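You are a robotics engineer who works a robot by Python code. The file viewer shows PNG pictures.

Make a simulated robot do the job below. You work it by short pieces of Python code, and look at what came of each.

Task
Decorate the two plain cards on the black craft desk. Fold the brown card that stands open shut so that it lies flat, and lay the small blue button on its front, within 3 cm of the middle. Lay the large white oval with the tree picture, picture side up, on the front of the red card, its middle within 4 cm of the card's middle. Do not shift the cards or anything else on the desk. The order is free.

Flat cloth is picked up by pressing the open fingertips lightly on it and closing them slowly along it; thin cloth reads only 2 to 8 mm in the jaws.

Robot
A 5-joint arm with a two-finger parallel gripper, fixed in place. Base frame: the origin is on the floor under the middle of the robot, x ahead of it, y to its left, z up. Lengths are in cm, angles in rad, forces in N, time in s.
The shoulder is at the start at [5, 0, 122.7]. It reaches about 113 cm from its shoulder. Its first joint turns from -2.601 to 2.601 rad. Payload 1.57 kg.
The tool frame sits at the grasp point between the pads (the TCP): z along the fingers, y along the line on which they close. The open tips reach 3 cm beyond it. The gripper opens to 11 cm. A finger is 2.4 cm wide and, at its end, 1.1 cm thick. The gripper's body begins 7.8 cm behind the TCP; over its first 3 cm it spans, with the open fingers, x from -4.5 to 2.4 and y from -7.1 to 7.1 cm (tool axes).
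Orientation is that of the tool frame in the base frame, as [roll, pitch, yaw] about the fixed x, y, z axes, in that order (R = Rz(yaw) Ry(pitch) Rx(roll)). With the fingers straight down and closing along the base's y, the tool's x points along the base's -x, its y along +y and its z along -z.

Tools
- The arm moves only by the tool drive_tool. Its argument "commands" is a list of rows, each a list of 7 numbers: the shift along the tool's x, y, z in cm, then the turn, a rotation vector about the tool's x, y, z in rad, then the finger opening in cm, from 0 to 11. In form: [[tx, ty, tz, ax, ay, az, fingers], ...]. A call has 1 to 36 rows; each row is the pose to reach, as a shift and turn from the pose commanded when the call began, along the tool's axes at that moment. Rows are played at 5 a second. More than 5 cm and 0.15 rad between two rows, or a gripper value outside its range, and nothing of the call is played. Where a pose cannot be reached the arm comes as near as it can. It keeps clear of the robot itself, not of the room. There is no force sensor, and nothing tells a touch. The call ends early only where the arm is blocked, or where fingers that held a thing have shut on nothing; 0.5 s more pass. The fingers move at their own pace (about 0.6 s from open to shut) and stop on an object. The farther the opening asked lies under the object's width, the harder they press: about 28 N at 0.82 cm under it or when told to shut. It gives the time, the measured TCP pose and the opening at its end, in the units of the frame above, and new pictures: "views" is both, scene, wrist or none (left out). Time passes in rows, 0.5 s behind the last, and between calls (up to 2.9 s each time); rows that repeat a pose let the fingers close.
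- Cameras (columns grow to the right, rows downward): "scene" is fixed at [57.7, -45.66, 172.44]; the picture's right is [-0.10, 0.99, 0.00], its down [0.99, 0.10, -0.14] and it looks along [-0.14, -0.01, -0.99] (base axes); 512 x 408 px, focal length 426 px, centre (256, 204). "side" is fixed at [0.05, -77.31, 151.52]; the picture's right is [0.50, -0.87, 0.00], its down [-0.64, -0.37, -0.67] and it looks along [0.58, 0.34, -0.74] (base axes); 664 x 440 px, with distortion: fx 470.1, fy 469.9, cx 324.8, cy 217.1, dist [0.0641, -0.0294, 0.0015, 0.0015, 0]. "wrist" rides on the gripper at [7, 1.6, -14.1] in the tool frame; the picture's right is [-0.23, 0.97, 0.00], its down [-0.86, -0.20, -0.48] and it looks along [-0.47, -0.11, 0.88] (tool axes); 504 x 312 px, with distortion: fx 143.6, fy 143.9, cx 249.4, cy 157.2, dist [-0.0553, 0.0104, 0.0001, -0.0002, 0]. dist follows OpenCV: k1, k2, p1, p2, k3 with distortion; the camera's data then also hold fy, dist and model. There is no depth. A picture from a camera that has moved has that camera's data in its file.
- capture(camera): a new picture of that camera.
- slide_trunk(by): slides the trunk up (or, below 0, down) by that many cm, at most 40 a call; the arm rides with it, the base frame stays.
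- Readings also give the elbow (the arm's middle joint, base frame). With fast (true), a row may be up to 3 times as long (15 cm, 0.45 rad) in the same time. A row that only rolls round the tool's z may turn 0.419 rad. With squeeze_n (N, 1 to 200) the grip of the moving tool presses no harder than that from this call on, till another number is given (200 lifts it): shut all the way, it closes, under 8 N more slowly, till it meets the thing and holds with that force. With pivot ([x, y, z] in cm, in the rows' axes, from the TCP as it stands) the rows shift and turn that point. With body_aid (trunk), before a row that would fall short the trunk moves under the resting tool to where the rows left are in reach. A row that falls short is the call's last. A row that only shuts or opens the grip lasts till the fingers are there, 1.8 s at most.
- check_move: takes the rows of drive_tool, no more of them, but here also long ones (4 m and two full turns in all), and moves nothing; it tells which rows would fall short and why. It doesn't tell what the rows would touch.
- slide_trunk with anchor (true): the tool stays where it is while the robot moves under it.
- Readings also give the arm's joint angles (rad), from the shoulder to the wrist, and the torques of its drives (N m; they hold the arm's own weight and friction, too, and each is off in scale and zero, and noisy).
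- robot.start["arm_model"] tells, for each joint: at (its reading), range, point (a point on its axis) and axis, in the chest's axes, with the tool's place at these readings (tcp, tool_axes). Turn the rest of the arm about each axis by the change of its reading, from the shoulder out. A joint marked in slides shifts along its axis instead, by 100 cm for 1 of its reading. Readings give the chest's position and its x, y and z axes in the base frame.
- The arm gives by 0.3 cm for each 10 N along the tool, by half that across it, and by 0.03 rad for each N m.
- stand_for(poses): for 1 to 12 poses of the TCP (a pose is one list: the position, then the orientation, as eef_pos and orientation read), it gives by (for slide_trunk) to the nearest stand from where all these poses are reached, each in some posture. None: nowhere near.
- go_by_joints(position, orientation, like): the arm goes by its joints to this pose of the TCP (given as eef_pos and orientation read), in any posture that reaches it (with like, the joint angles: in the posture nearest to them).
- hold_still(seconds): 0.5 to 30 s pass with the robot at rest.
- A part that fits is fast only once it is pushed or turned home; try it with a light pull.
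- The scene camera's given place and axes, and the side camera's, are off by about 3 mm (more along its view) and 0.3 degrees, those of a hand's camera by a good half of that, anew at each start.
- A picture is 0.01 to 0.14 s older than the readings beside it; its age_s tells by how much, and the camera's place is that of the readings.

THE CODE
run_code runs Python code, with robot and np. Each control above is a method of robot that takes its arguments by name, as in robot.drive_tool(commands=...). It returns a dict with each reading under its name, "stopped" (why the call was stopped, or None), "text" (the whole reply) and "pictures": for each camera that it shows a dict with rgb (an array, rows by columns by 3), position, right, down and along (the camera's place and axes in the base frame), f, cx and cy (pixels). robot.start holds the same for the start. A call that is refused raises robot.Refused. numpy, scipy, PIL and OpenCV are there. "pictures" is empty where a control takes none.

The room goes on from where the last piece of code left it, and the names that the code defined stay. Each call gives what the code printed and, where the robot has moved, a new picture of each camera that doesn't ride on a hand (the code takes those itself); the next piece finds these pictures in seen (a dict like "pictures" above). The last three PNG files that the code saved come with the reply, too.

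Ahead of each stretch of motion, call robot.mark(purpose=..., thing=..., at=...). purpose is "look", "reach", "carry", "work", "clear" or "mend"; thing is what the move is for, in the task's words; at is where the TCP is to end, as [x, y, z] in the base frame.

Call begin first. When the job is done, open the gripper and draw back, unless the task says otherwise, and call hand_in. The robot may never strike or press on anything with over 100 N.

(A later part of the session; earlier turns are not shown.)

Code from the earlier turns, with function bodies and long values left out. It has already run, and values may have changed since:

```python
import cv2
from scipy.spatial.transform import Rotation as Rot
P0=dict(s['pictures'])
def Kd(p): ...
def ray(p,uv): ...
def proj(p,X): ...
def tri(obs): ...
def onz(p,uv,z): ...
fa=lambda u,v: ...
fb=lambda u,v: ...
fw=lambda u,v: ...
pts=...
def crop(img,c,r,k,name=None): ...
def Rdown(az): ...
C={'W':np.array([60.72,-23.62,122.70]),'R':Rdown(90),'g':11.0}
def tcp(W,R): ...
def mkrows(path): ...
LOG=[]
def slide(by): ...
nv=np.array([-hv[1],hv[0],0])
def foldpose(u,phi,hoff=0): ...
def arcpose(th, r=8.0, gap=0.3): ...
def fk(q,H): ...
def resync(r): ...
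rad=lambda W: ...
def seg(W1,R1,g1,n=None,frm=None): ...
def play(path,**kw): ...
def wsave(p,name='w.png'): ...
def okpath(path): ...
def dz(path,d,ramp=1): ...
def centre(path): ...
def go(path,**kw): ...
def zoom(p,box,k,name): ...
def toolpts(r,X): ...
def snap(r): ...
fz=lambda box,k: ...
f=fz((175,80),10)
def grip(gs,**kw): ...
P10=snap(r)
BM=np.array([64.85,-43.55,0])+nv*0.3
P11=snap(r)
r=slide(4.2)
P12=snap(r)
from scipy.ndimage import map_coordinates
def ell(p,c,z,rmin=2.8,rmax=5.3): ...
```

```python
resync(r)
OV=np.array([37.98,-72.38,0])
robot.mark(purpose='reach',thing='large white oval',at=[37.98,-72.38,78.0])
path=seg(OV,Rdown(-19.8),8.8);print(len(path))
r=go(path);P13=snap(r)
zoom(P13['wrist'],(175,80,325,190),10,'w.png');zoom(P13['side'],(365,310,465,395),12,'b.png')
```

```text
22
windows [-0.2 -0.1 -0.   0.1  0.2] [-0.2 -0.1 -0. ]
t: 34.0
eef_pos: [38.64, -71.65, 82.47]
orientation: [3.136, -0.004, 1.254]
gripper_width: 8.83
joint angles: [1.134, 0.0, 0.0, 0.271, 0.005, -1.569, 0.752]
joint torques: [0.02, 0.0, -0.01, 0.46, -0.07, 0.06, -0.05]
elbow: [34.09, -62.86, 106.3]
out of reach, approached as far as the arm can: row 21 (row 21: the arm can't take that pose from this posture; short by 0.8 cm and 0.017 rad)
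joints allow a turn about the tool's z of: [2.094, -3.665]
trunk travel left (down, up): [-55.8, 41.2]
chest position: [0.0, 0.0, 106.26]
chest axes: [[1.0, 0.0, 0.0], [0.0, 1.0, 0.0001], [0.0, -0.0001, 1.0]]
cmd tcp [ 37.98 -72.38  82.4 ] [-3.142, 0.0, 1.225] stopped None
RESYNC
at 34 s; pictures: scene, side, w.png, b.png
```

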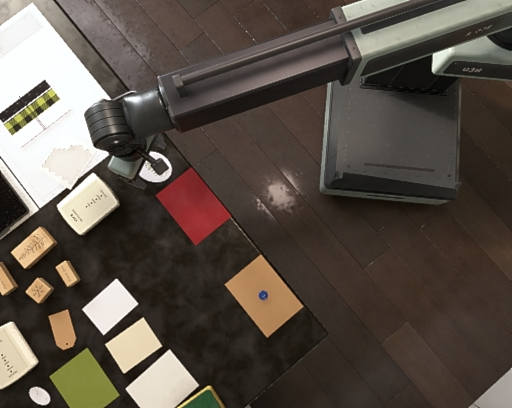

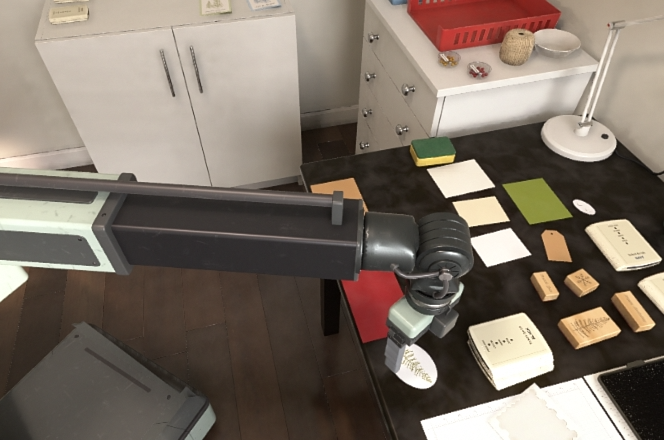

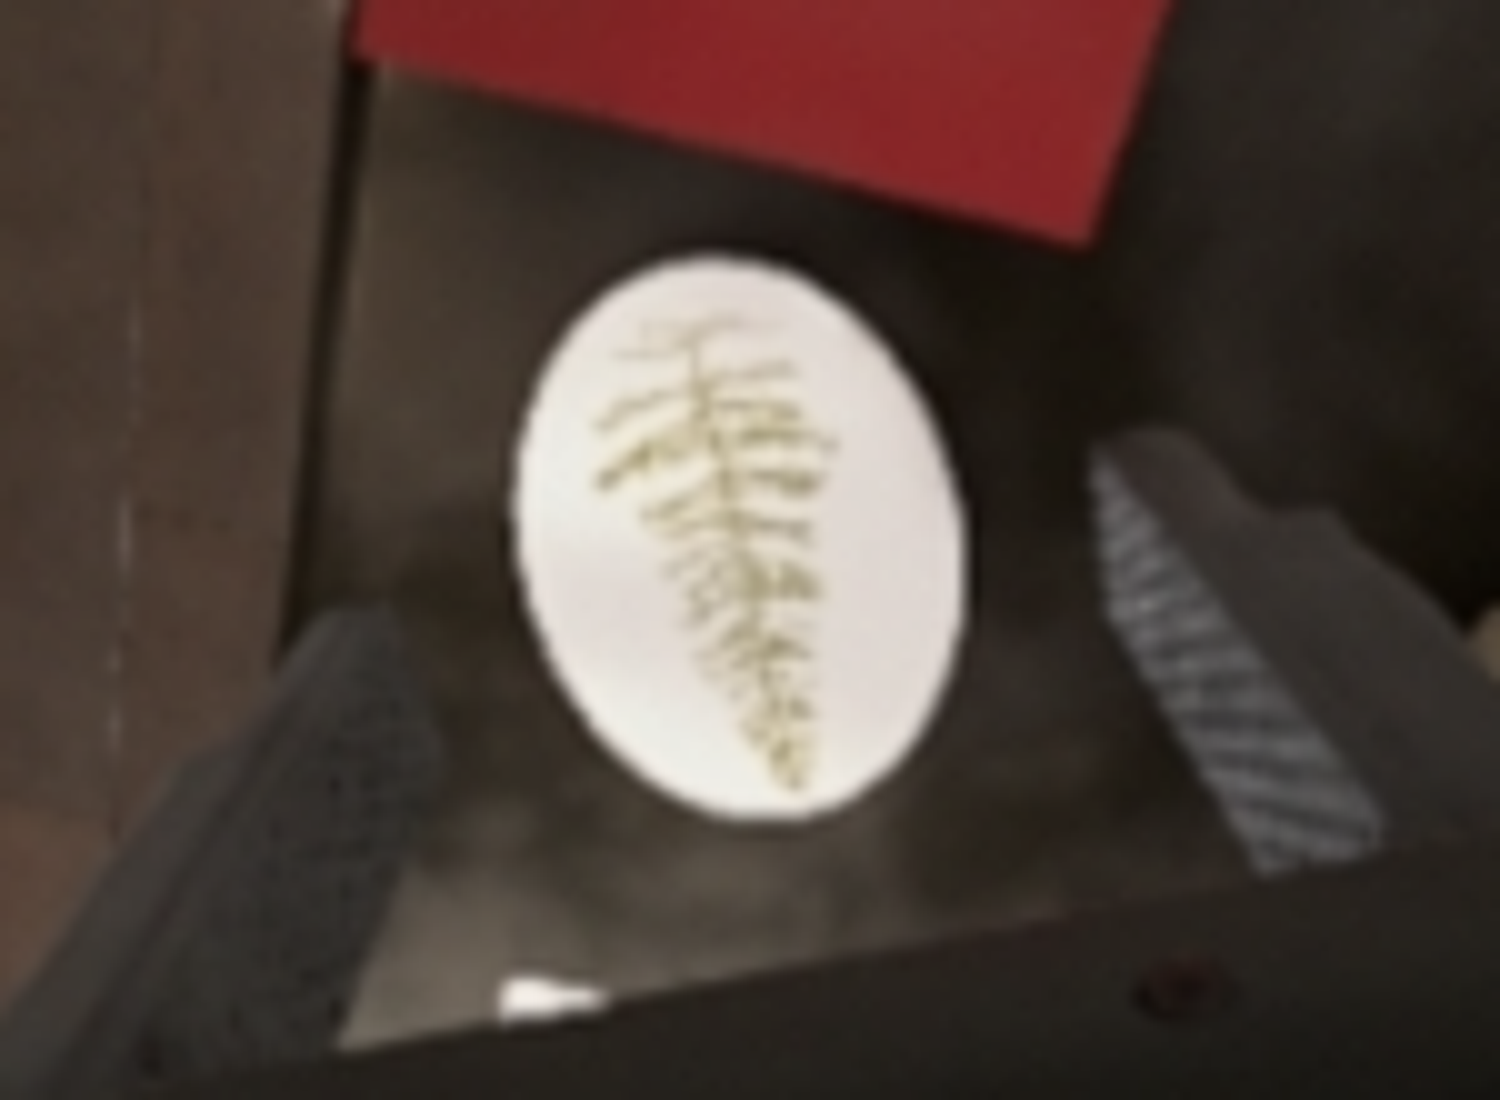

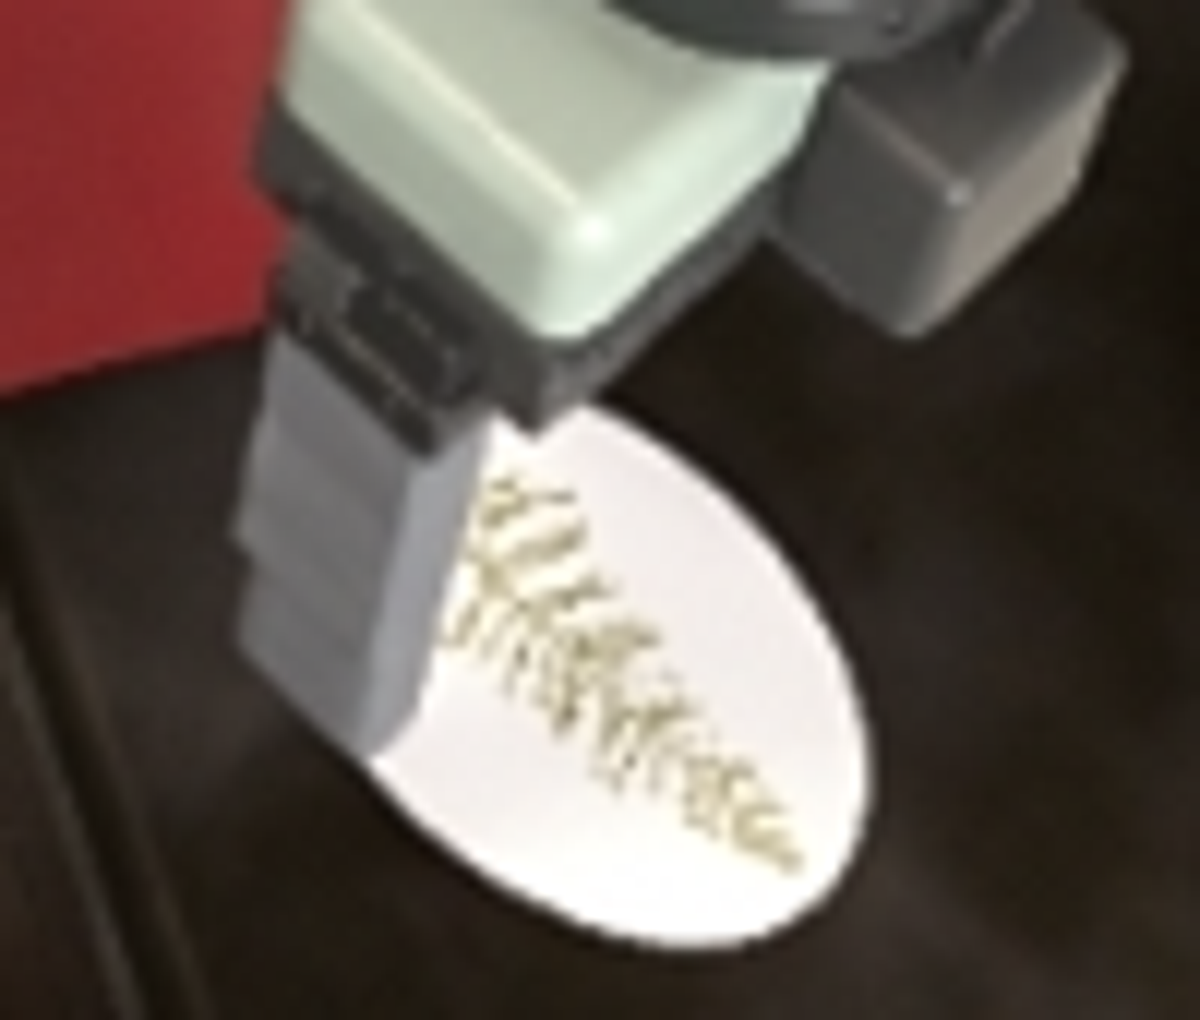

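```python
E=ell(P13['wrist'],OV,75.1);print(E)
print(C['R'].T@(np.array([E[0],E[1],75.1])-r['eef_pos']))
print(onz(P13['wrist'],f(350,52),75.1),onz(P13['wrist'],f(1090,250),75.1))
print(C['W'],Rot.from_matrix(C['R']).as_euler('xyz').round(4).tolist(),Rot.from_matrix(fk(r['joint angles'],0)[1]).as_euler('xyz').round(4).tolist())
for q in LOG: print(q['eef_pos'][2],q['chest position'][2],q['trunk travel left (down, up)'],round(q['eef_pos'][2]+q['trunk travel left (down, up)'][0],2),round(q['chest position'][2]+q['trunk travel left (down, up)'][0],2))
```

```text
[ 38.16 -72.36   6.91   9.31 160.31  90.  ]
[-0.84 -0.28  7.37]
[ 37.46 -63.31  75.1 ] [ 44.91 -70.89  75.1 ]
[ 38.48 -71.68 106.3 ] [3.1363, -0.0031, 1.2548] [3.1366, -0.0021, 1.2556]
101.56 122.76 [-72.2, 24.8] 29.36 50.56
106.52 122.73 [-72.2, 24.8] 34.32 50.53
86.2 102.27 [-51.8, 45.2] 34.4 50.47
85.19 102.25 [-51.8, 45.2] 33.39 50.45
78.49 102.24 [-51.8, 45.2] 26.69 50.44
78.0 101.79 [-51.2, 45.8] 26.8 50.59
82.56 106.23 [-55.7, 41.3] 26.86 50.53
82.47 106.25 [-55.7, 41.3] 26.77 50.55
78.0 101.86 [-51.3, 45.7] 26.7 50.56
78.0 101.86 [-51.3, 45.7] 26.7 50.56
81.48 105.31 [-54.8, 42.2] 26.68 50.51
81.57 105.3 [-54.8, 42.2] 26.77 50.5
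78.15 102.1 [-51.6, 45.4] 26.55 50.5
78.19 102.13 [-51.6, 45.4] 26.59 50.53
82.61 106.38 [-55.8, 41.2] 26.81 50.58
82.47 106.26 [-55.8, 41.2] 26.67 50.46
at 34 s; pictures: none, as the robot has not moved
```

```python
OV=np.array([38.05,-72.5,0])
r=go(seg(OV,Rdown(-19.7),8.8,n=3))
if r['ok']:
    r=slide(-4.1)
    if not r['stopped']: r=slide(-0.45)
P14=snap(r)
zoom(P14['wrist'],(175,80,325,190),10,'w.png');zoom(P14['side'],(365,310,465,395),12,'b.png')
```

```text
windows [-0.3 -0.2 -0.1 -0.   0.1] [-0.2 -0.1 -0.   0.1  0.2]
t: 35.1
eef_pos: [38.02, -72.67, 82.47]
orientation: [-3.138, 0.0, 1.224]
gripper_width: 8.83
joint angles: [1.143, 0.0, 0.0, 0.278, -0.002, -1.573, 0.775]
joint torques: [-0.14, -0.02, -0.01, -0.19, -0.04, 0.06, -0.01]
elbow: [33.87, -63.27, 106.36]
joints allow a turn about the tool's z of: [2.094, -3.665]
trunk travel left (down, up): [-55.8, 41.2]
chest position: [0.0, 0.01, 106.26]
chest axes: [[1.0, 0.0, 0.0], [0.0, 1.0, 0.0], [0.0, 0.0, 1.0]]
cmd tcp [ 38.05 -72.5   82.4 ] [3.142, 0.0, 1.227] stopped None
t: 36.1
eef_pos: [38.08, -72.62, 78.47]
orientation: [-3.138, 0.0, 1.224]
gripper_width: 8.83
joint angles: [1.141, 0.0, 0.0, 0.278, -0.003, -1.573, 0.775]
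joint torques: [0.04, 0.0, -0.04, 0.07, 0.01, -0.03, -0.02]
elbow: [34.02, -63.36, 102.15]
trunk travel left (down, up): [-51.7, 45.3]
chest position: [-0.04, -0.12, 102.24]
chest axes: [[1.0, 0.0, 0.0], [0.0, 1.0, 0.0], [0.0, 0.0, 1.0]]
cmd tcp [ 38.05 -72.5   78.4 ] stopped None
t: 36.8
eef_pos: [37.97, -72.5, 78.0]
orientation: [3.14, 0.0, 1.223]
gripper_width: 8.79
joint angles: [1.143, 0.0, 0.0, 0.278, 0.0, -1.571, 0.775]
joint torques: [-0.43, 0.0, -0.01, -0.93, -0.17, -0.5, 0.02]
elbow: [33.85, -63.47, 101.57]
trunk travel left (down, up): [-51.3, 45.7]
chest position: [0.1, -0.12, 101.66]
chest axes: [[1.0, 0.0, 0.0003], [0.0, 1.0, -0.0004], [-0.0003, 0.0004, 1.0]]
cmd tcp [ 38.05 -72.5   77.95] stopped None
at 37 s; pictures: scene, side, w.png, b.png
```

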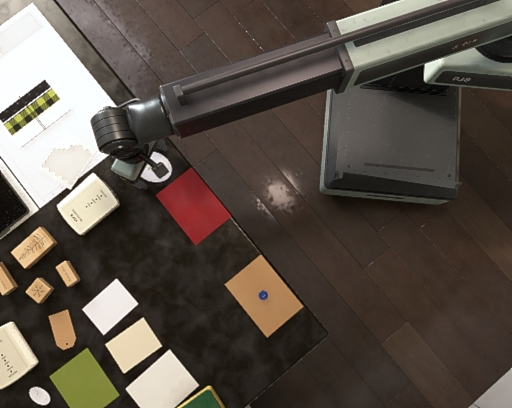

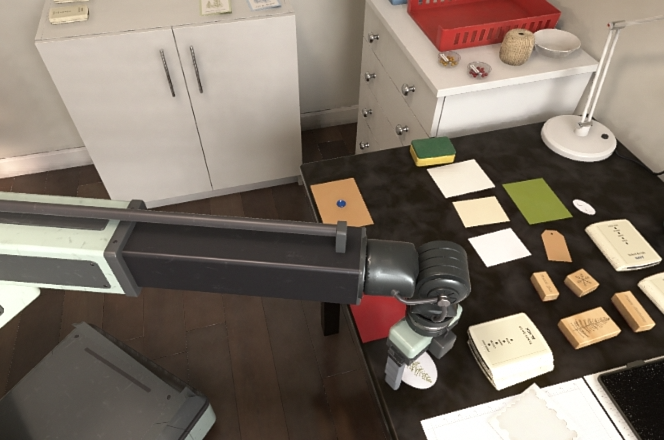

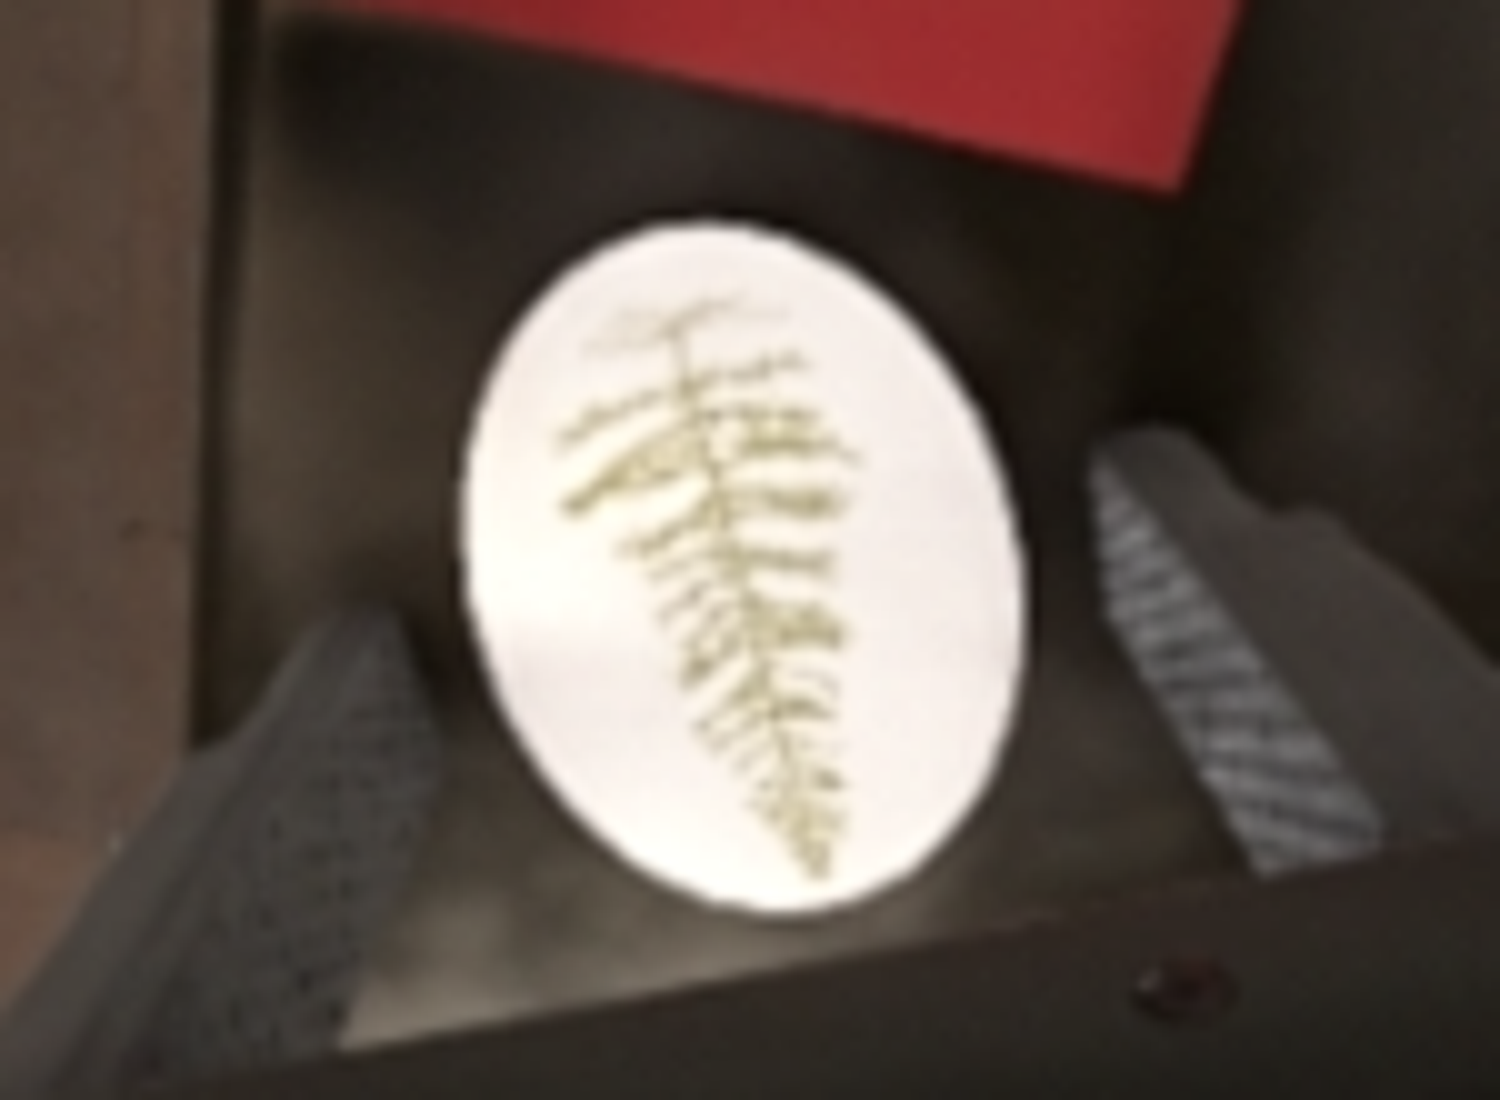

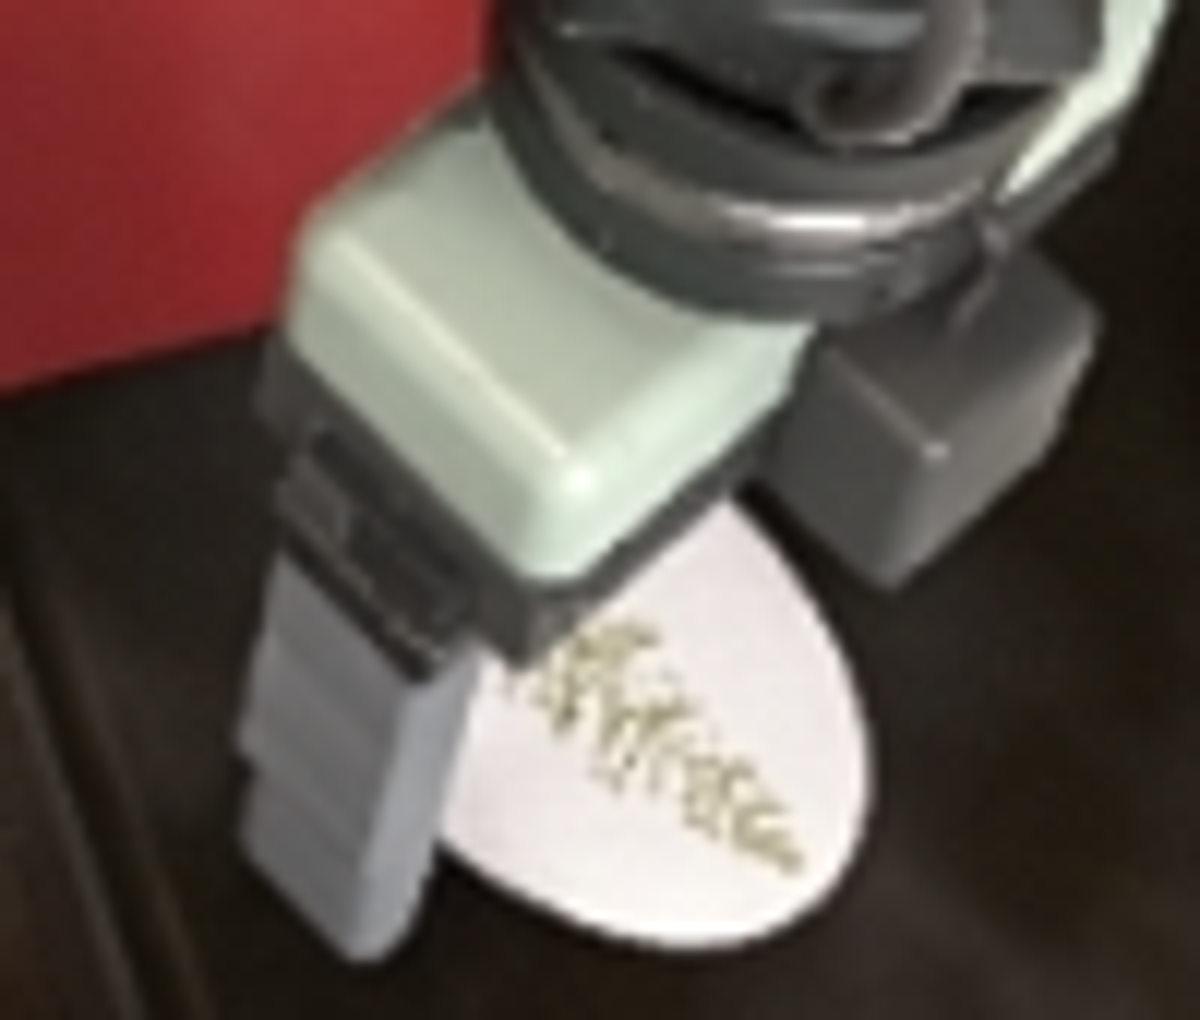

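```python
r=grip([8.2,7.7,7.3,6.9,6.5,6.1],squeeze_n=10);P15=snap(r)
zoom(P15['wrist'],(175,80,325,190),10,'w.png');zoom(P15['side'],(365,310,465,395),12,'b.png')
```

```text
t: 39.0
eef_pos: [37.97, -72.43, 78.02]
orientation: [3.14, 0.0, 1.223]
gripper_width: 6.71
joint angles: [1.143, 0.0, 0.0, 0.278, 0.0, -1.571, 0.775]
joint torques: [-1.56, -0.02, -0.03, 0.4, 0.51, 0.02, -0.03]
elbow: [33.85, -63.47, 101.57]
joints allow a turn about the tool's z of: [2.094, -3.665]
trunk travel left (down, up): [-51.3, 45.7]
chest position: [0.09, -0.12, 101.65]
chest axes: [[1.0, 0.0, 0.0005], [0.0, 1.0, -0.0005], [-0.0005, 0.0005, 1.0]]
cmd tcp [ 38.05 -72.5   77.95] [3.142, 0.0, 1.227] stopped None
at 39 s; pictures: scene, side, w.png, b.png
```

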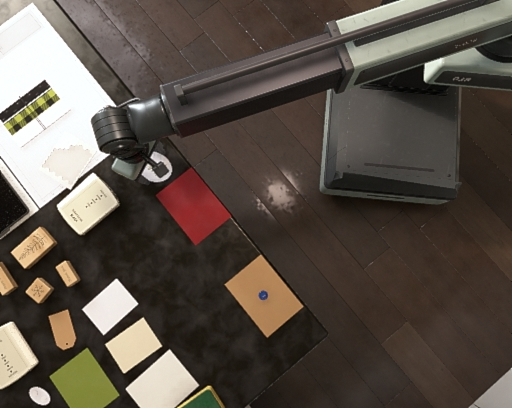

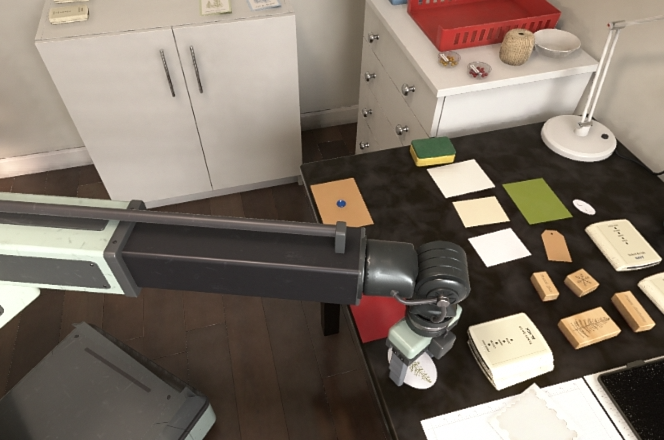

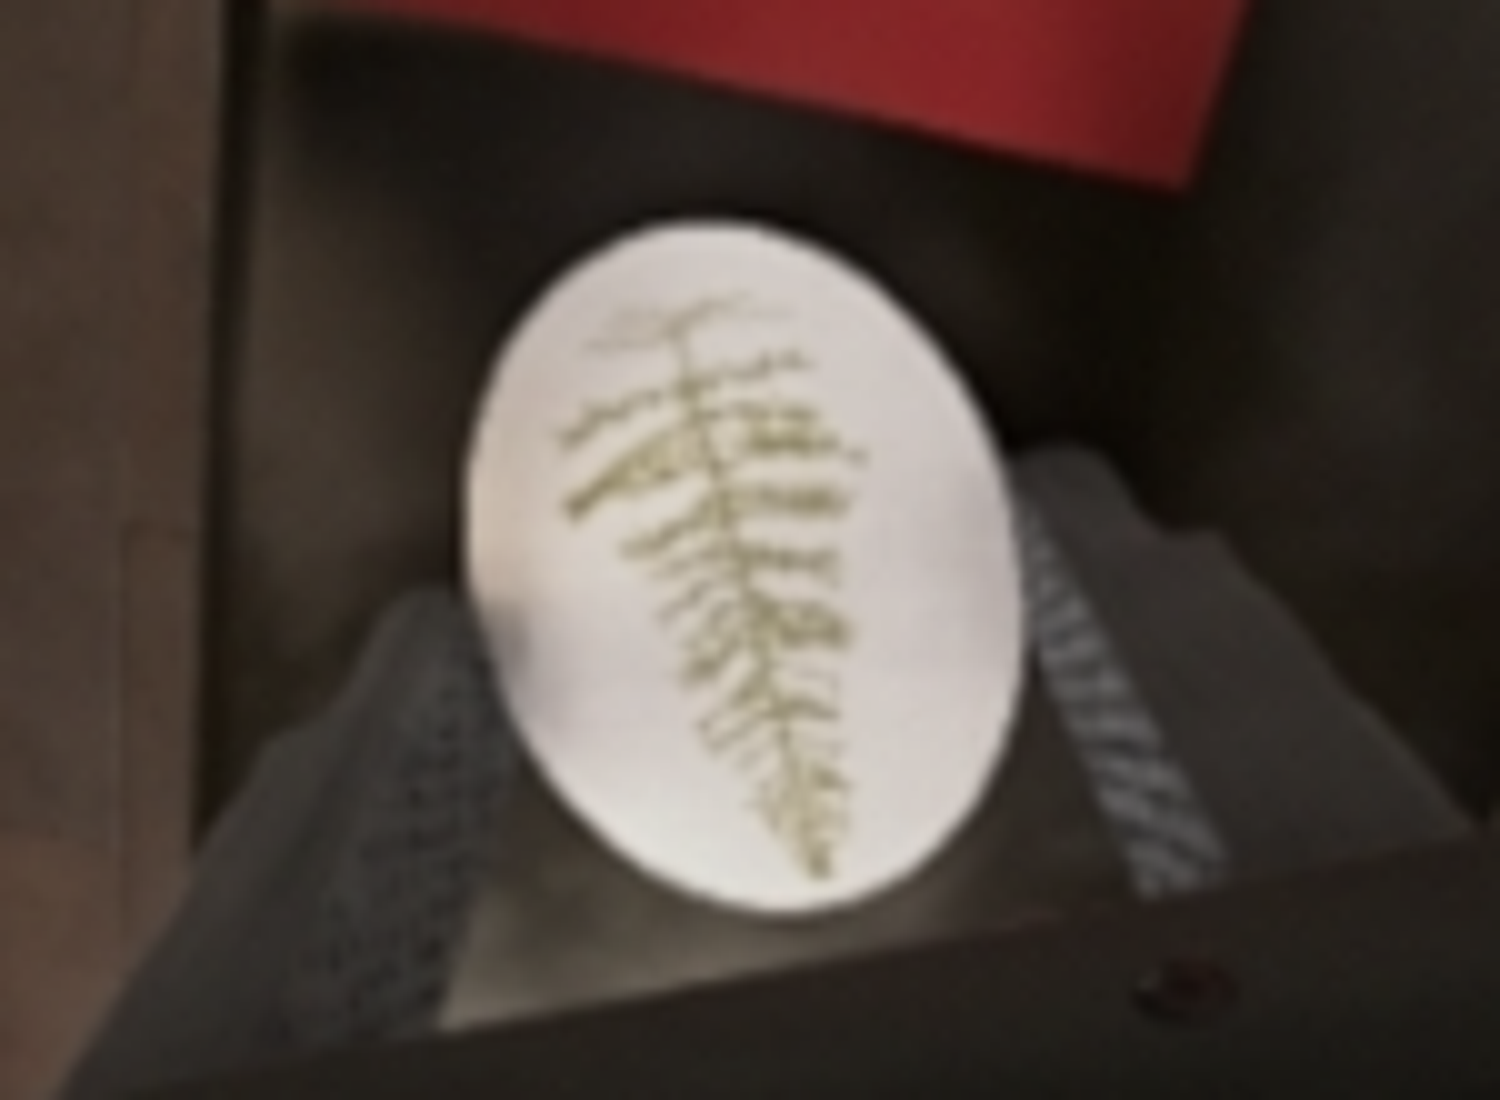

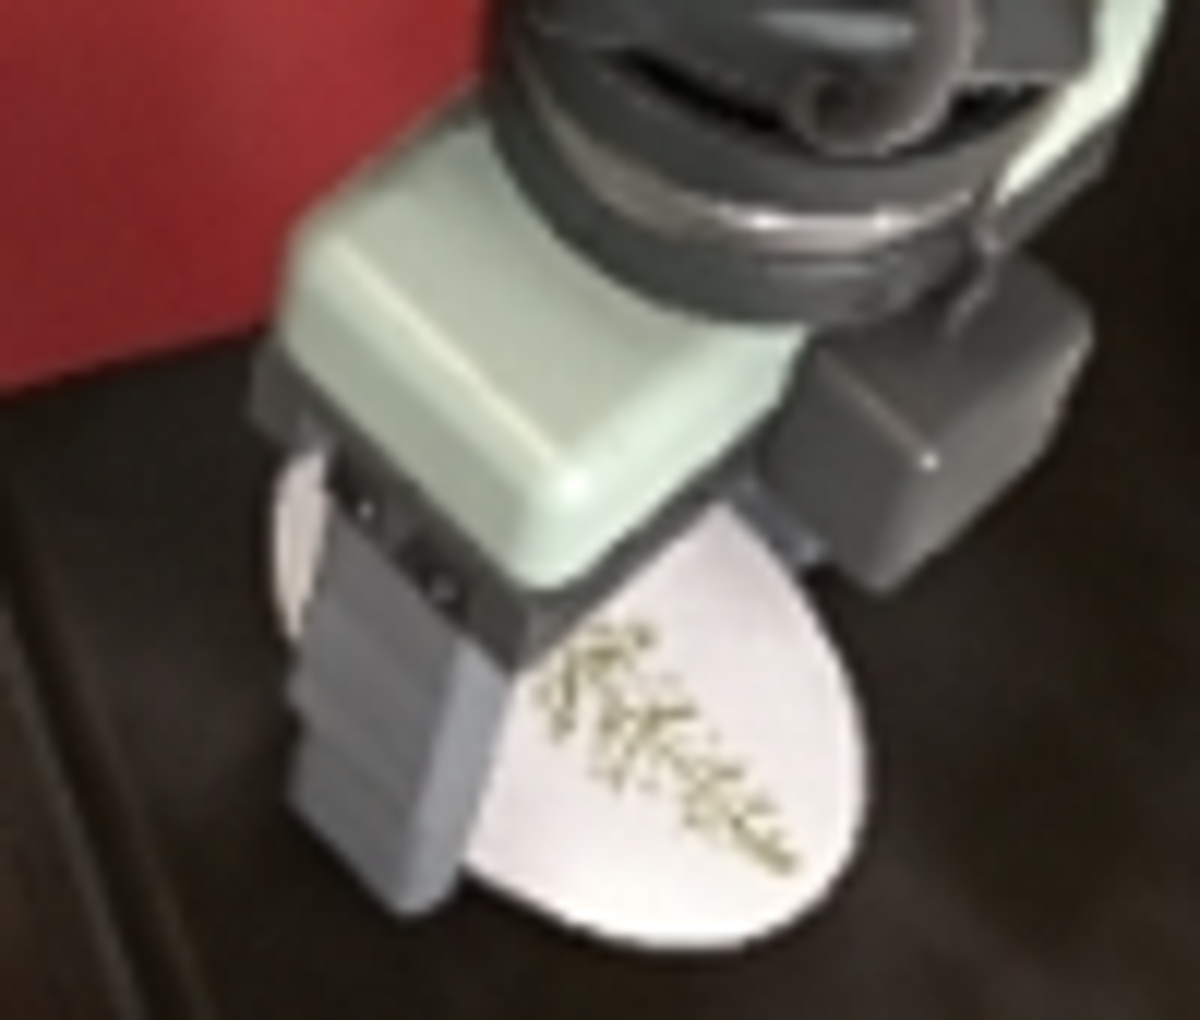

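```python
RM=np.array([46.3,-61.85,0])
robot.mark(purpose='carry',thing='large white oval',at=[46.2,-61.95,78.3])
r=slide(3.0);P16=snap(r)
zoom(P16['wrist'],(175,80,325,190),10,'w.png');zoom(P16['side'],(365,310,465,395),12,'b.png')
```

```text
t: 39.9
eef_pos: [38.07, -72.56, 81.03]
orientation: [3.14, 0.0, 1.223]
gripper_width: 6.71
joint angles: [1.143, 0.0, 0.0, 0.276, 0.0, -1.571, 0.775]
joint torques: [0.09, 0.02, -0.04, 0.26, -0.05, -0.02, -0.01]
elbow: [34.01, -63.66, 104.79]
trunk travel left (down, up): [-54.3, 42.7]
chest position: [0.01, -0.05, 104.85]
chest axes: [[1.0, 0.0, 0.0], [0.0, 1.0, 0.0], [0.0, 0.0, 1.0]]
cmd tcp [ 38.05 -72.5   80.95] stopped None
at 40 s; pictures: scene, side, w.png, b.png
```

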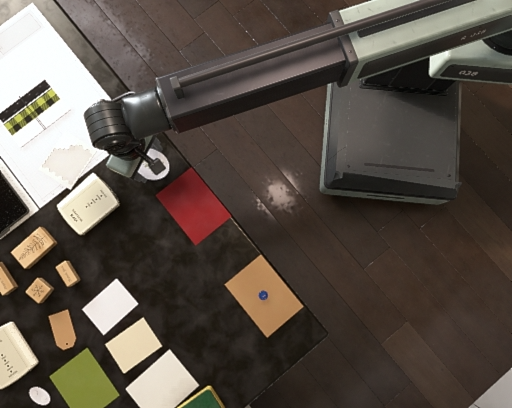

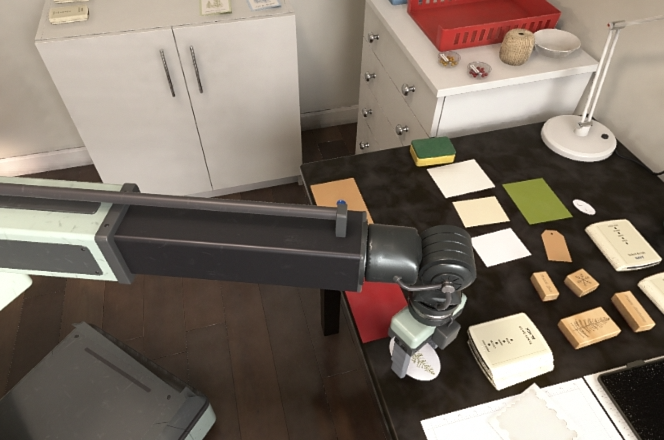

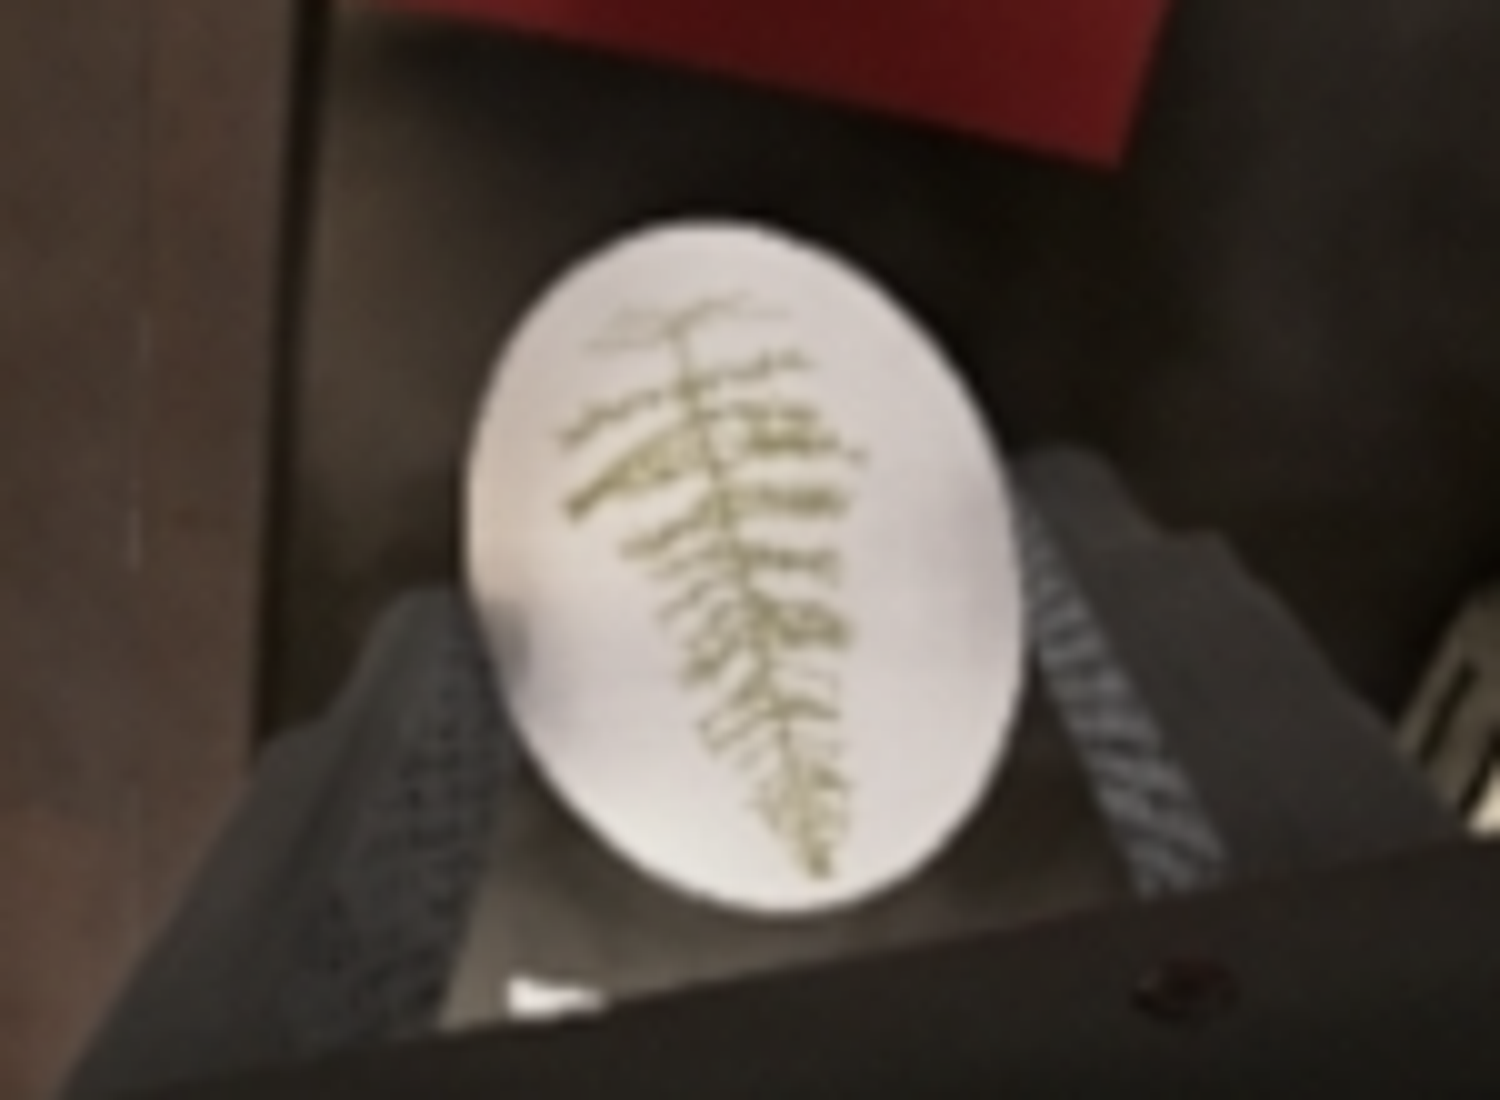

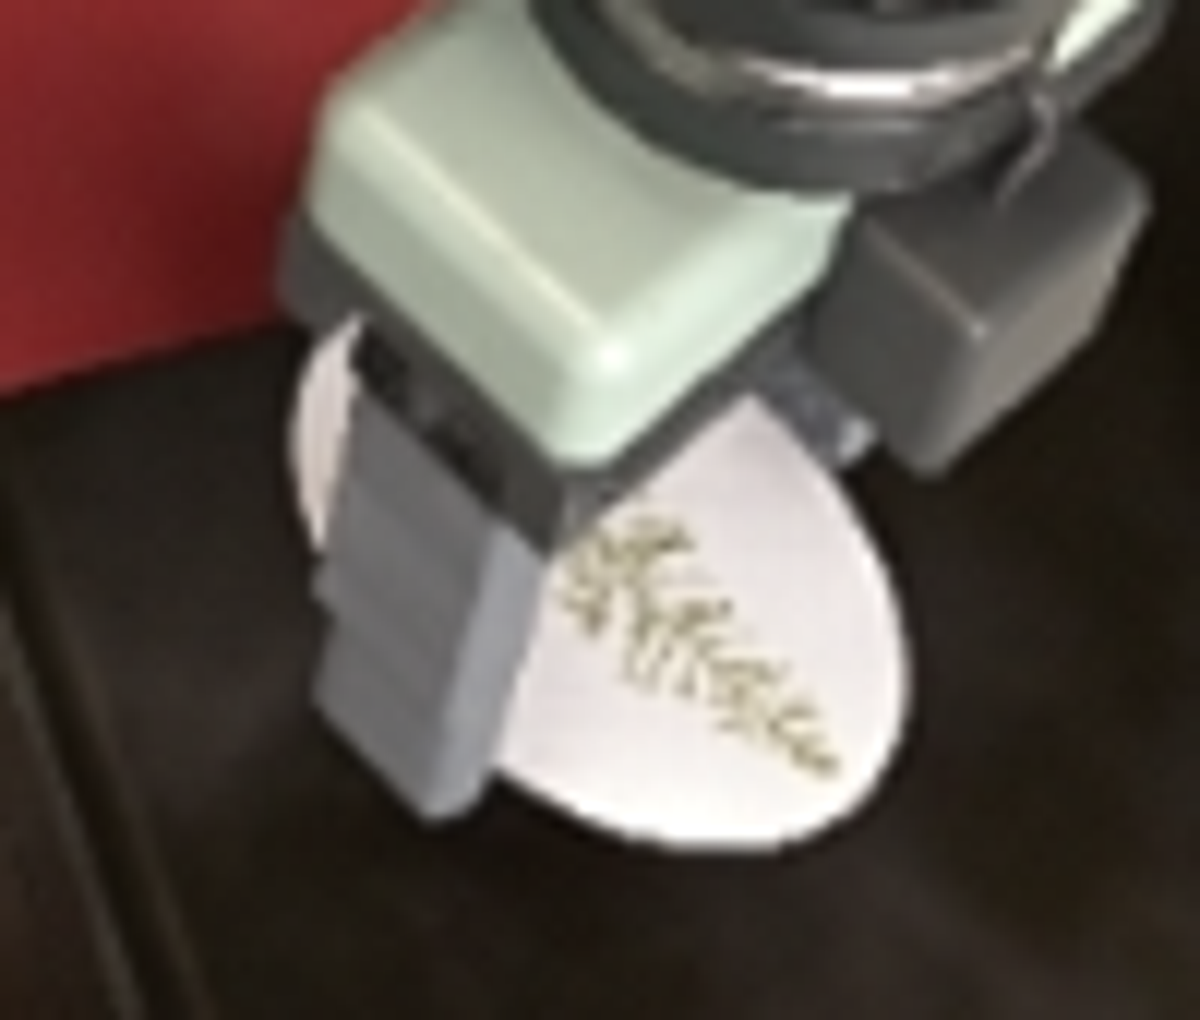

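```python
resync(r)
r=go(seg([46.15,-61.95,0],Rdown(-45),6.1,n=10))
if r['ok'] and r['gripper_width']>6.5:
    r=slide(-2.6)
P17=snap(r)
zoom(P17['wrist'],(175,60,325,190),9,'w.png');zoom(P17['side'],(330,255,430,350),12,'b.png')
```

```text
windows [-0.2 -0.1 -0.   0.1  0.2] [-0.1 -0.   0.1  0.2  0.3]
t: 42.3
eef_pos: [46.03, -61.98, 80.96]
orientation: [3.141, 0.004, 0.791]
gripper_width: 6.72
joint angles: [0.984, 0.0, 0.0, 0.223, -0.003, -1.569, 1.367]
joint torques: [-0.36, 0.0, -0.04, 0.05, 0.07, -0.1, -0.03]
elbow: [40.5, -53.47, 104.62]
joints allow a turn about the tool's z of: [1.571, -4.363]
trunk travel left (down, up): [-54.3, 42.7]
chest position: [0.11, 0.03, 104.75]
chest axes: [[1.0, 0.0, 0.0], [0.0, 1.0, 0.0], [0.0, 0.0, 1.0]]
cmd tcp [ 46.15 -61.95  81.05] [3.142, 0.0, 0.785] stopped None
t: 43.0
eef_pos: [46.25, -61.97, 78.18]
orientation: [-3.14, 0.004, 0.791]
gripper_width: 6.72
joint angles: [0.984, 0.0, 0.0, 0.223, -0.003, -1.569, 1.367]
joint torques: [-0.27, 0.01, -0.04, 0.18, 0.0, -0.01, 0.0]
elbow: [40.62, -53.57, 102.05]
trunk travel left (down, up): [-51.7, 45.3]
chest position: [0.02, -0.01, 102.08]
chest axes: [[1.0, 0.0, -0.0001], [0.0, 1.0, 0.0001], [0.0001, -0.0001, 1.0]]
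cmd tcp [ 46.15 -61.95  78.35] stopped None
at 43 s; pictures: scene, side, w.png, b.png
```

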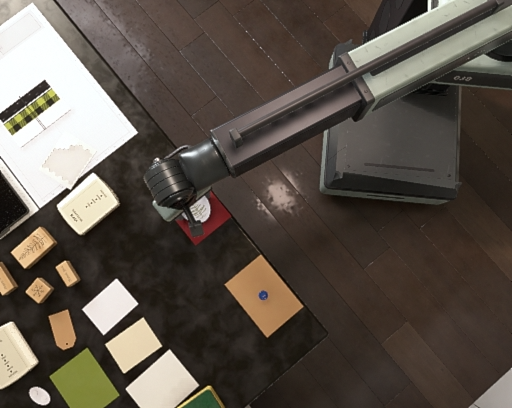

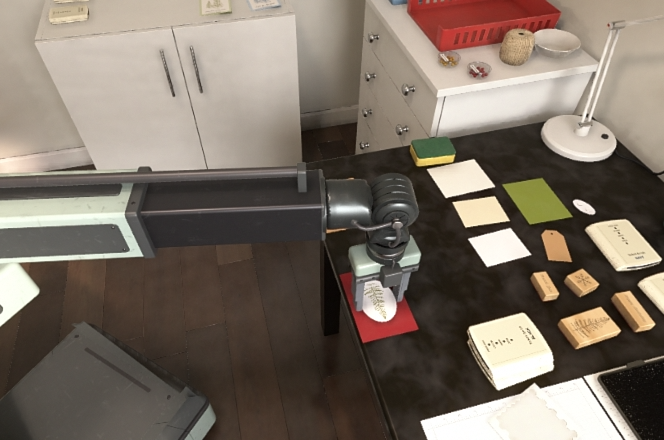

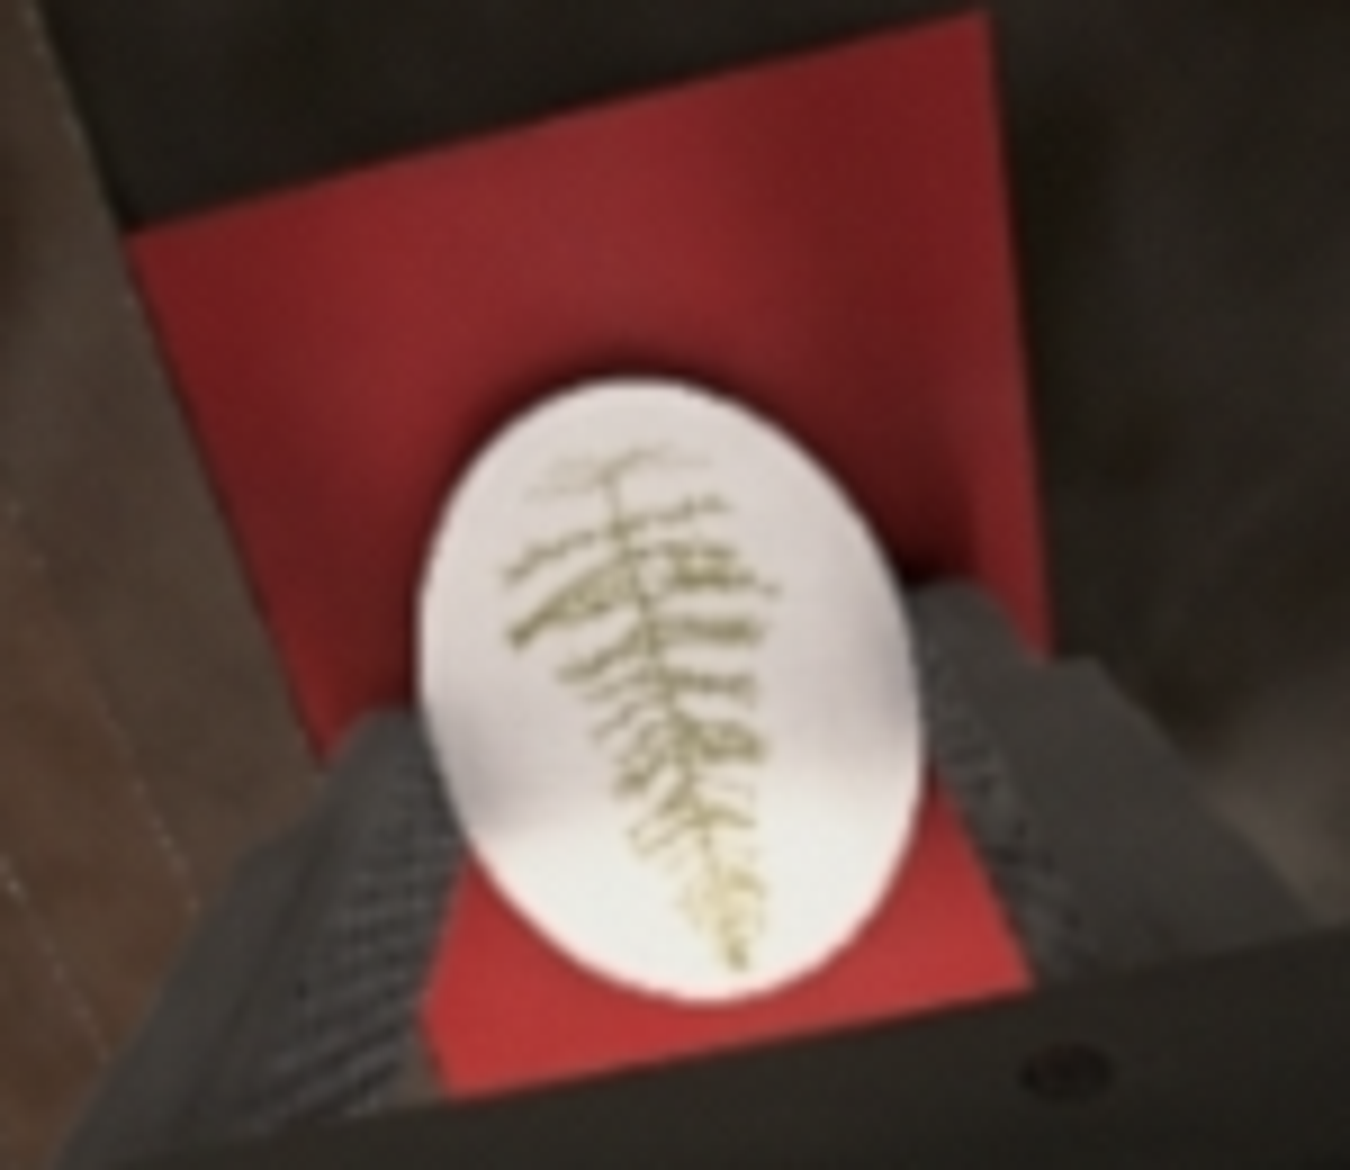

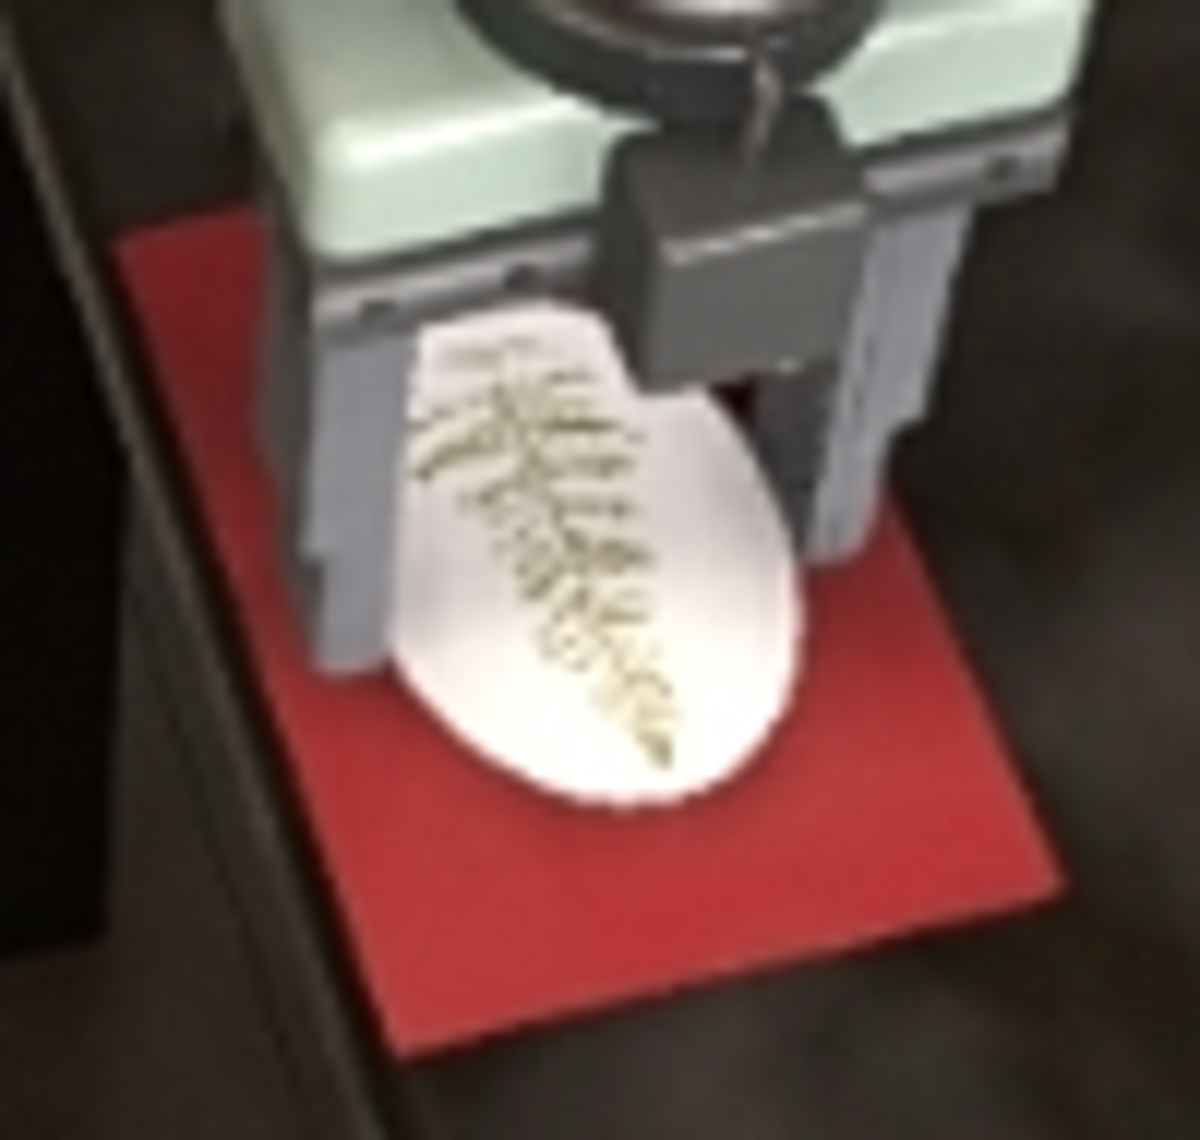

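```python
robot.mark(purpose='clear',thing='large white oval',at=[46.15,-61.95,98.35])
r=grip([7.3,8.6])
r=slide(20)
P18=snap(r)
wsave(P18['wrist']);zoom(P18['side'],(290,130,490,400),5,'b.png');zoom(P18['scene'],(110,130,340,380),5,'a.png')
```

```text
t: 44.0
eef_pos: [46.14, -61.94, 78.43]
orientation: [-3.141, 0.004, 0.782]
gripper_width: 8.63
joint angles: [0.984, 0.0, 0.0, 0.223, -0.003, -1.569, 1.375]
joint torques: [0.04, -0.01, -0.01, -0.25, 0.0, -0.02, -0.01]
elbow: [40.52, -53.51, 102.46]
joints allow a turn about the tool's z of: [1.571, -4.363]
trunk travel left (down, up): [-51.7, 45.3]
chest position: [0.03, -0.13, 102.17]
chest axes: [[1.0, 0.0, 0.0], [0.0, 1.0, 0.0], [0.0, 0.0, 1.0]]
cmd tcp [ 46.15 -61.95  78.35] [3.142, 0.0, 0.785] stopped None
t: 46.8
eef_pos: [46.09, -61.96, 98.35]
orientation: [-3.141, 0.004, 0.782]
gripper_width: 8.63
joint angles: [0.984, 0.0, 0.0, 0.223, -0.003, -1.569, 1.375]
joint torques: [0.07, -0.03, -0.03, -0.1, 0.0, -0.02, -0.01]
elbow: [40.52, -53.73, 122.08]
trunk travel left (down, up): [-71.7, 25.3]
chest position: [0.1, 0.08, 122.06]
chest axes: [[1.0, 0.0, 0.0], [0.0, 1.0, 0.0], [0.0, 0.0, 1.0]]
cmd tcp [ 46.15 -61.95  98.35] stopped None
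at 47 s; pictures: scene, side, w.png, b.png, a.png
```

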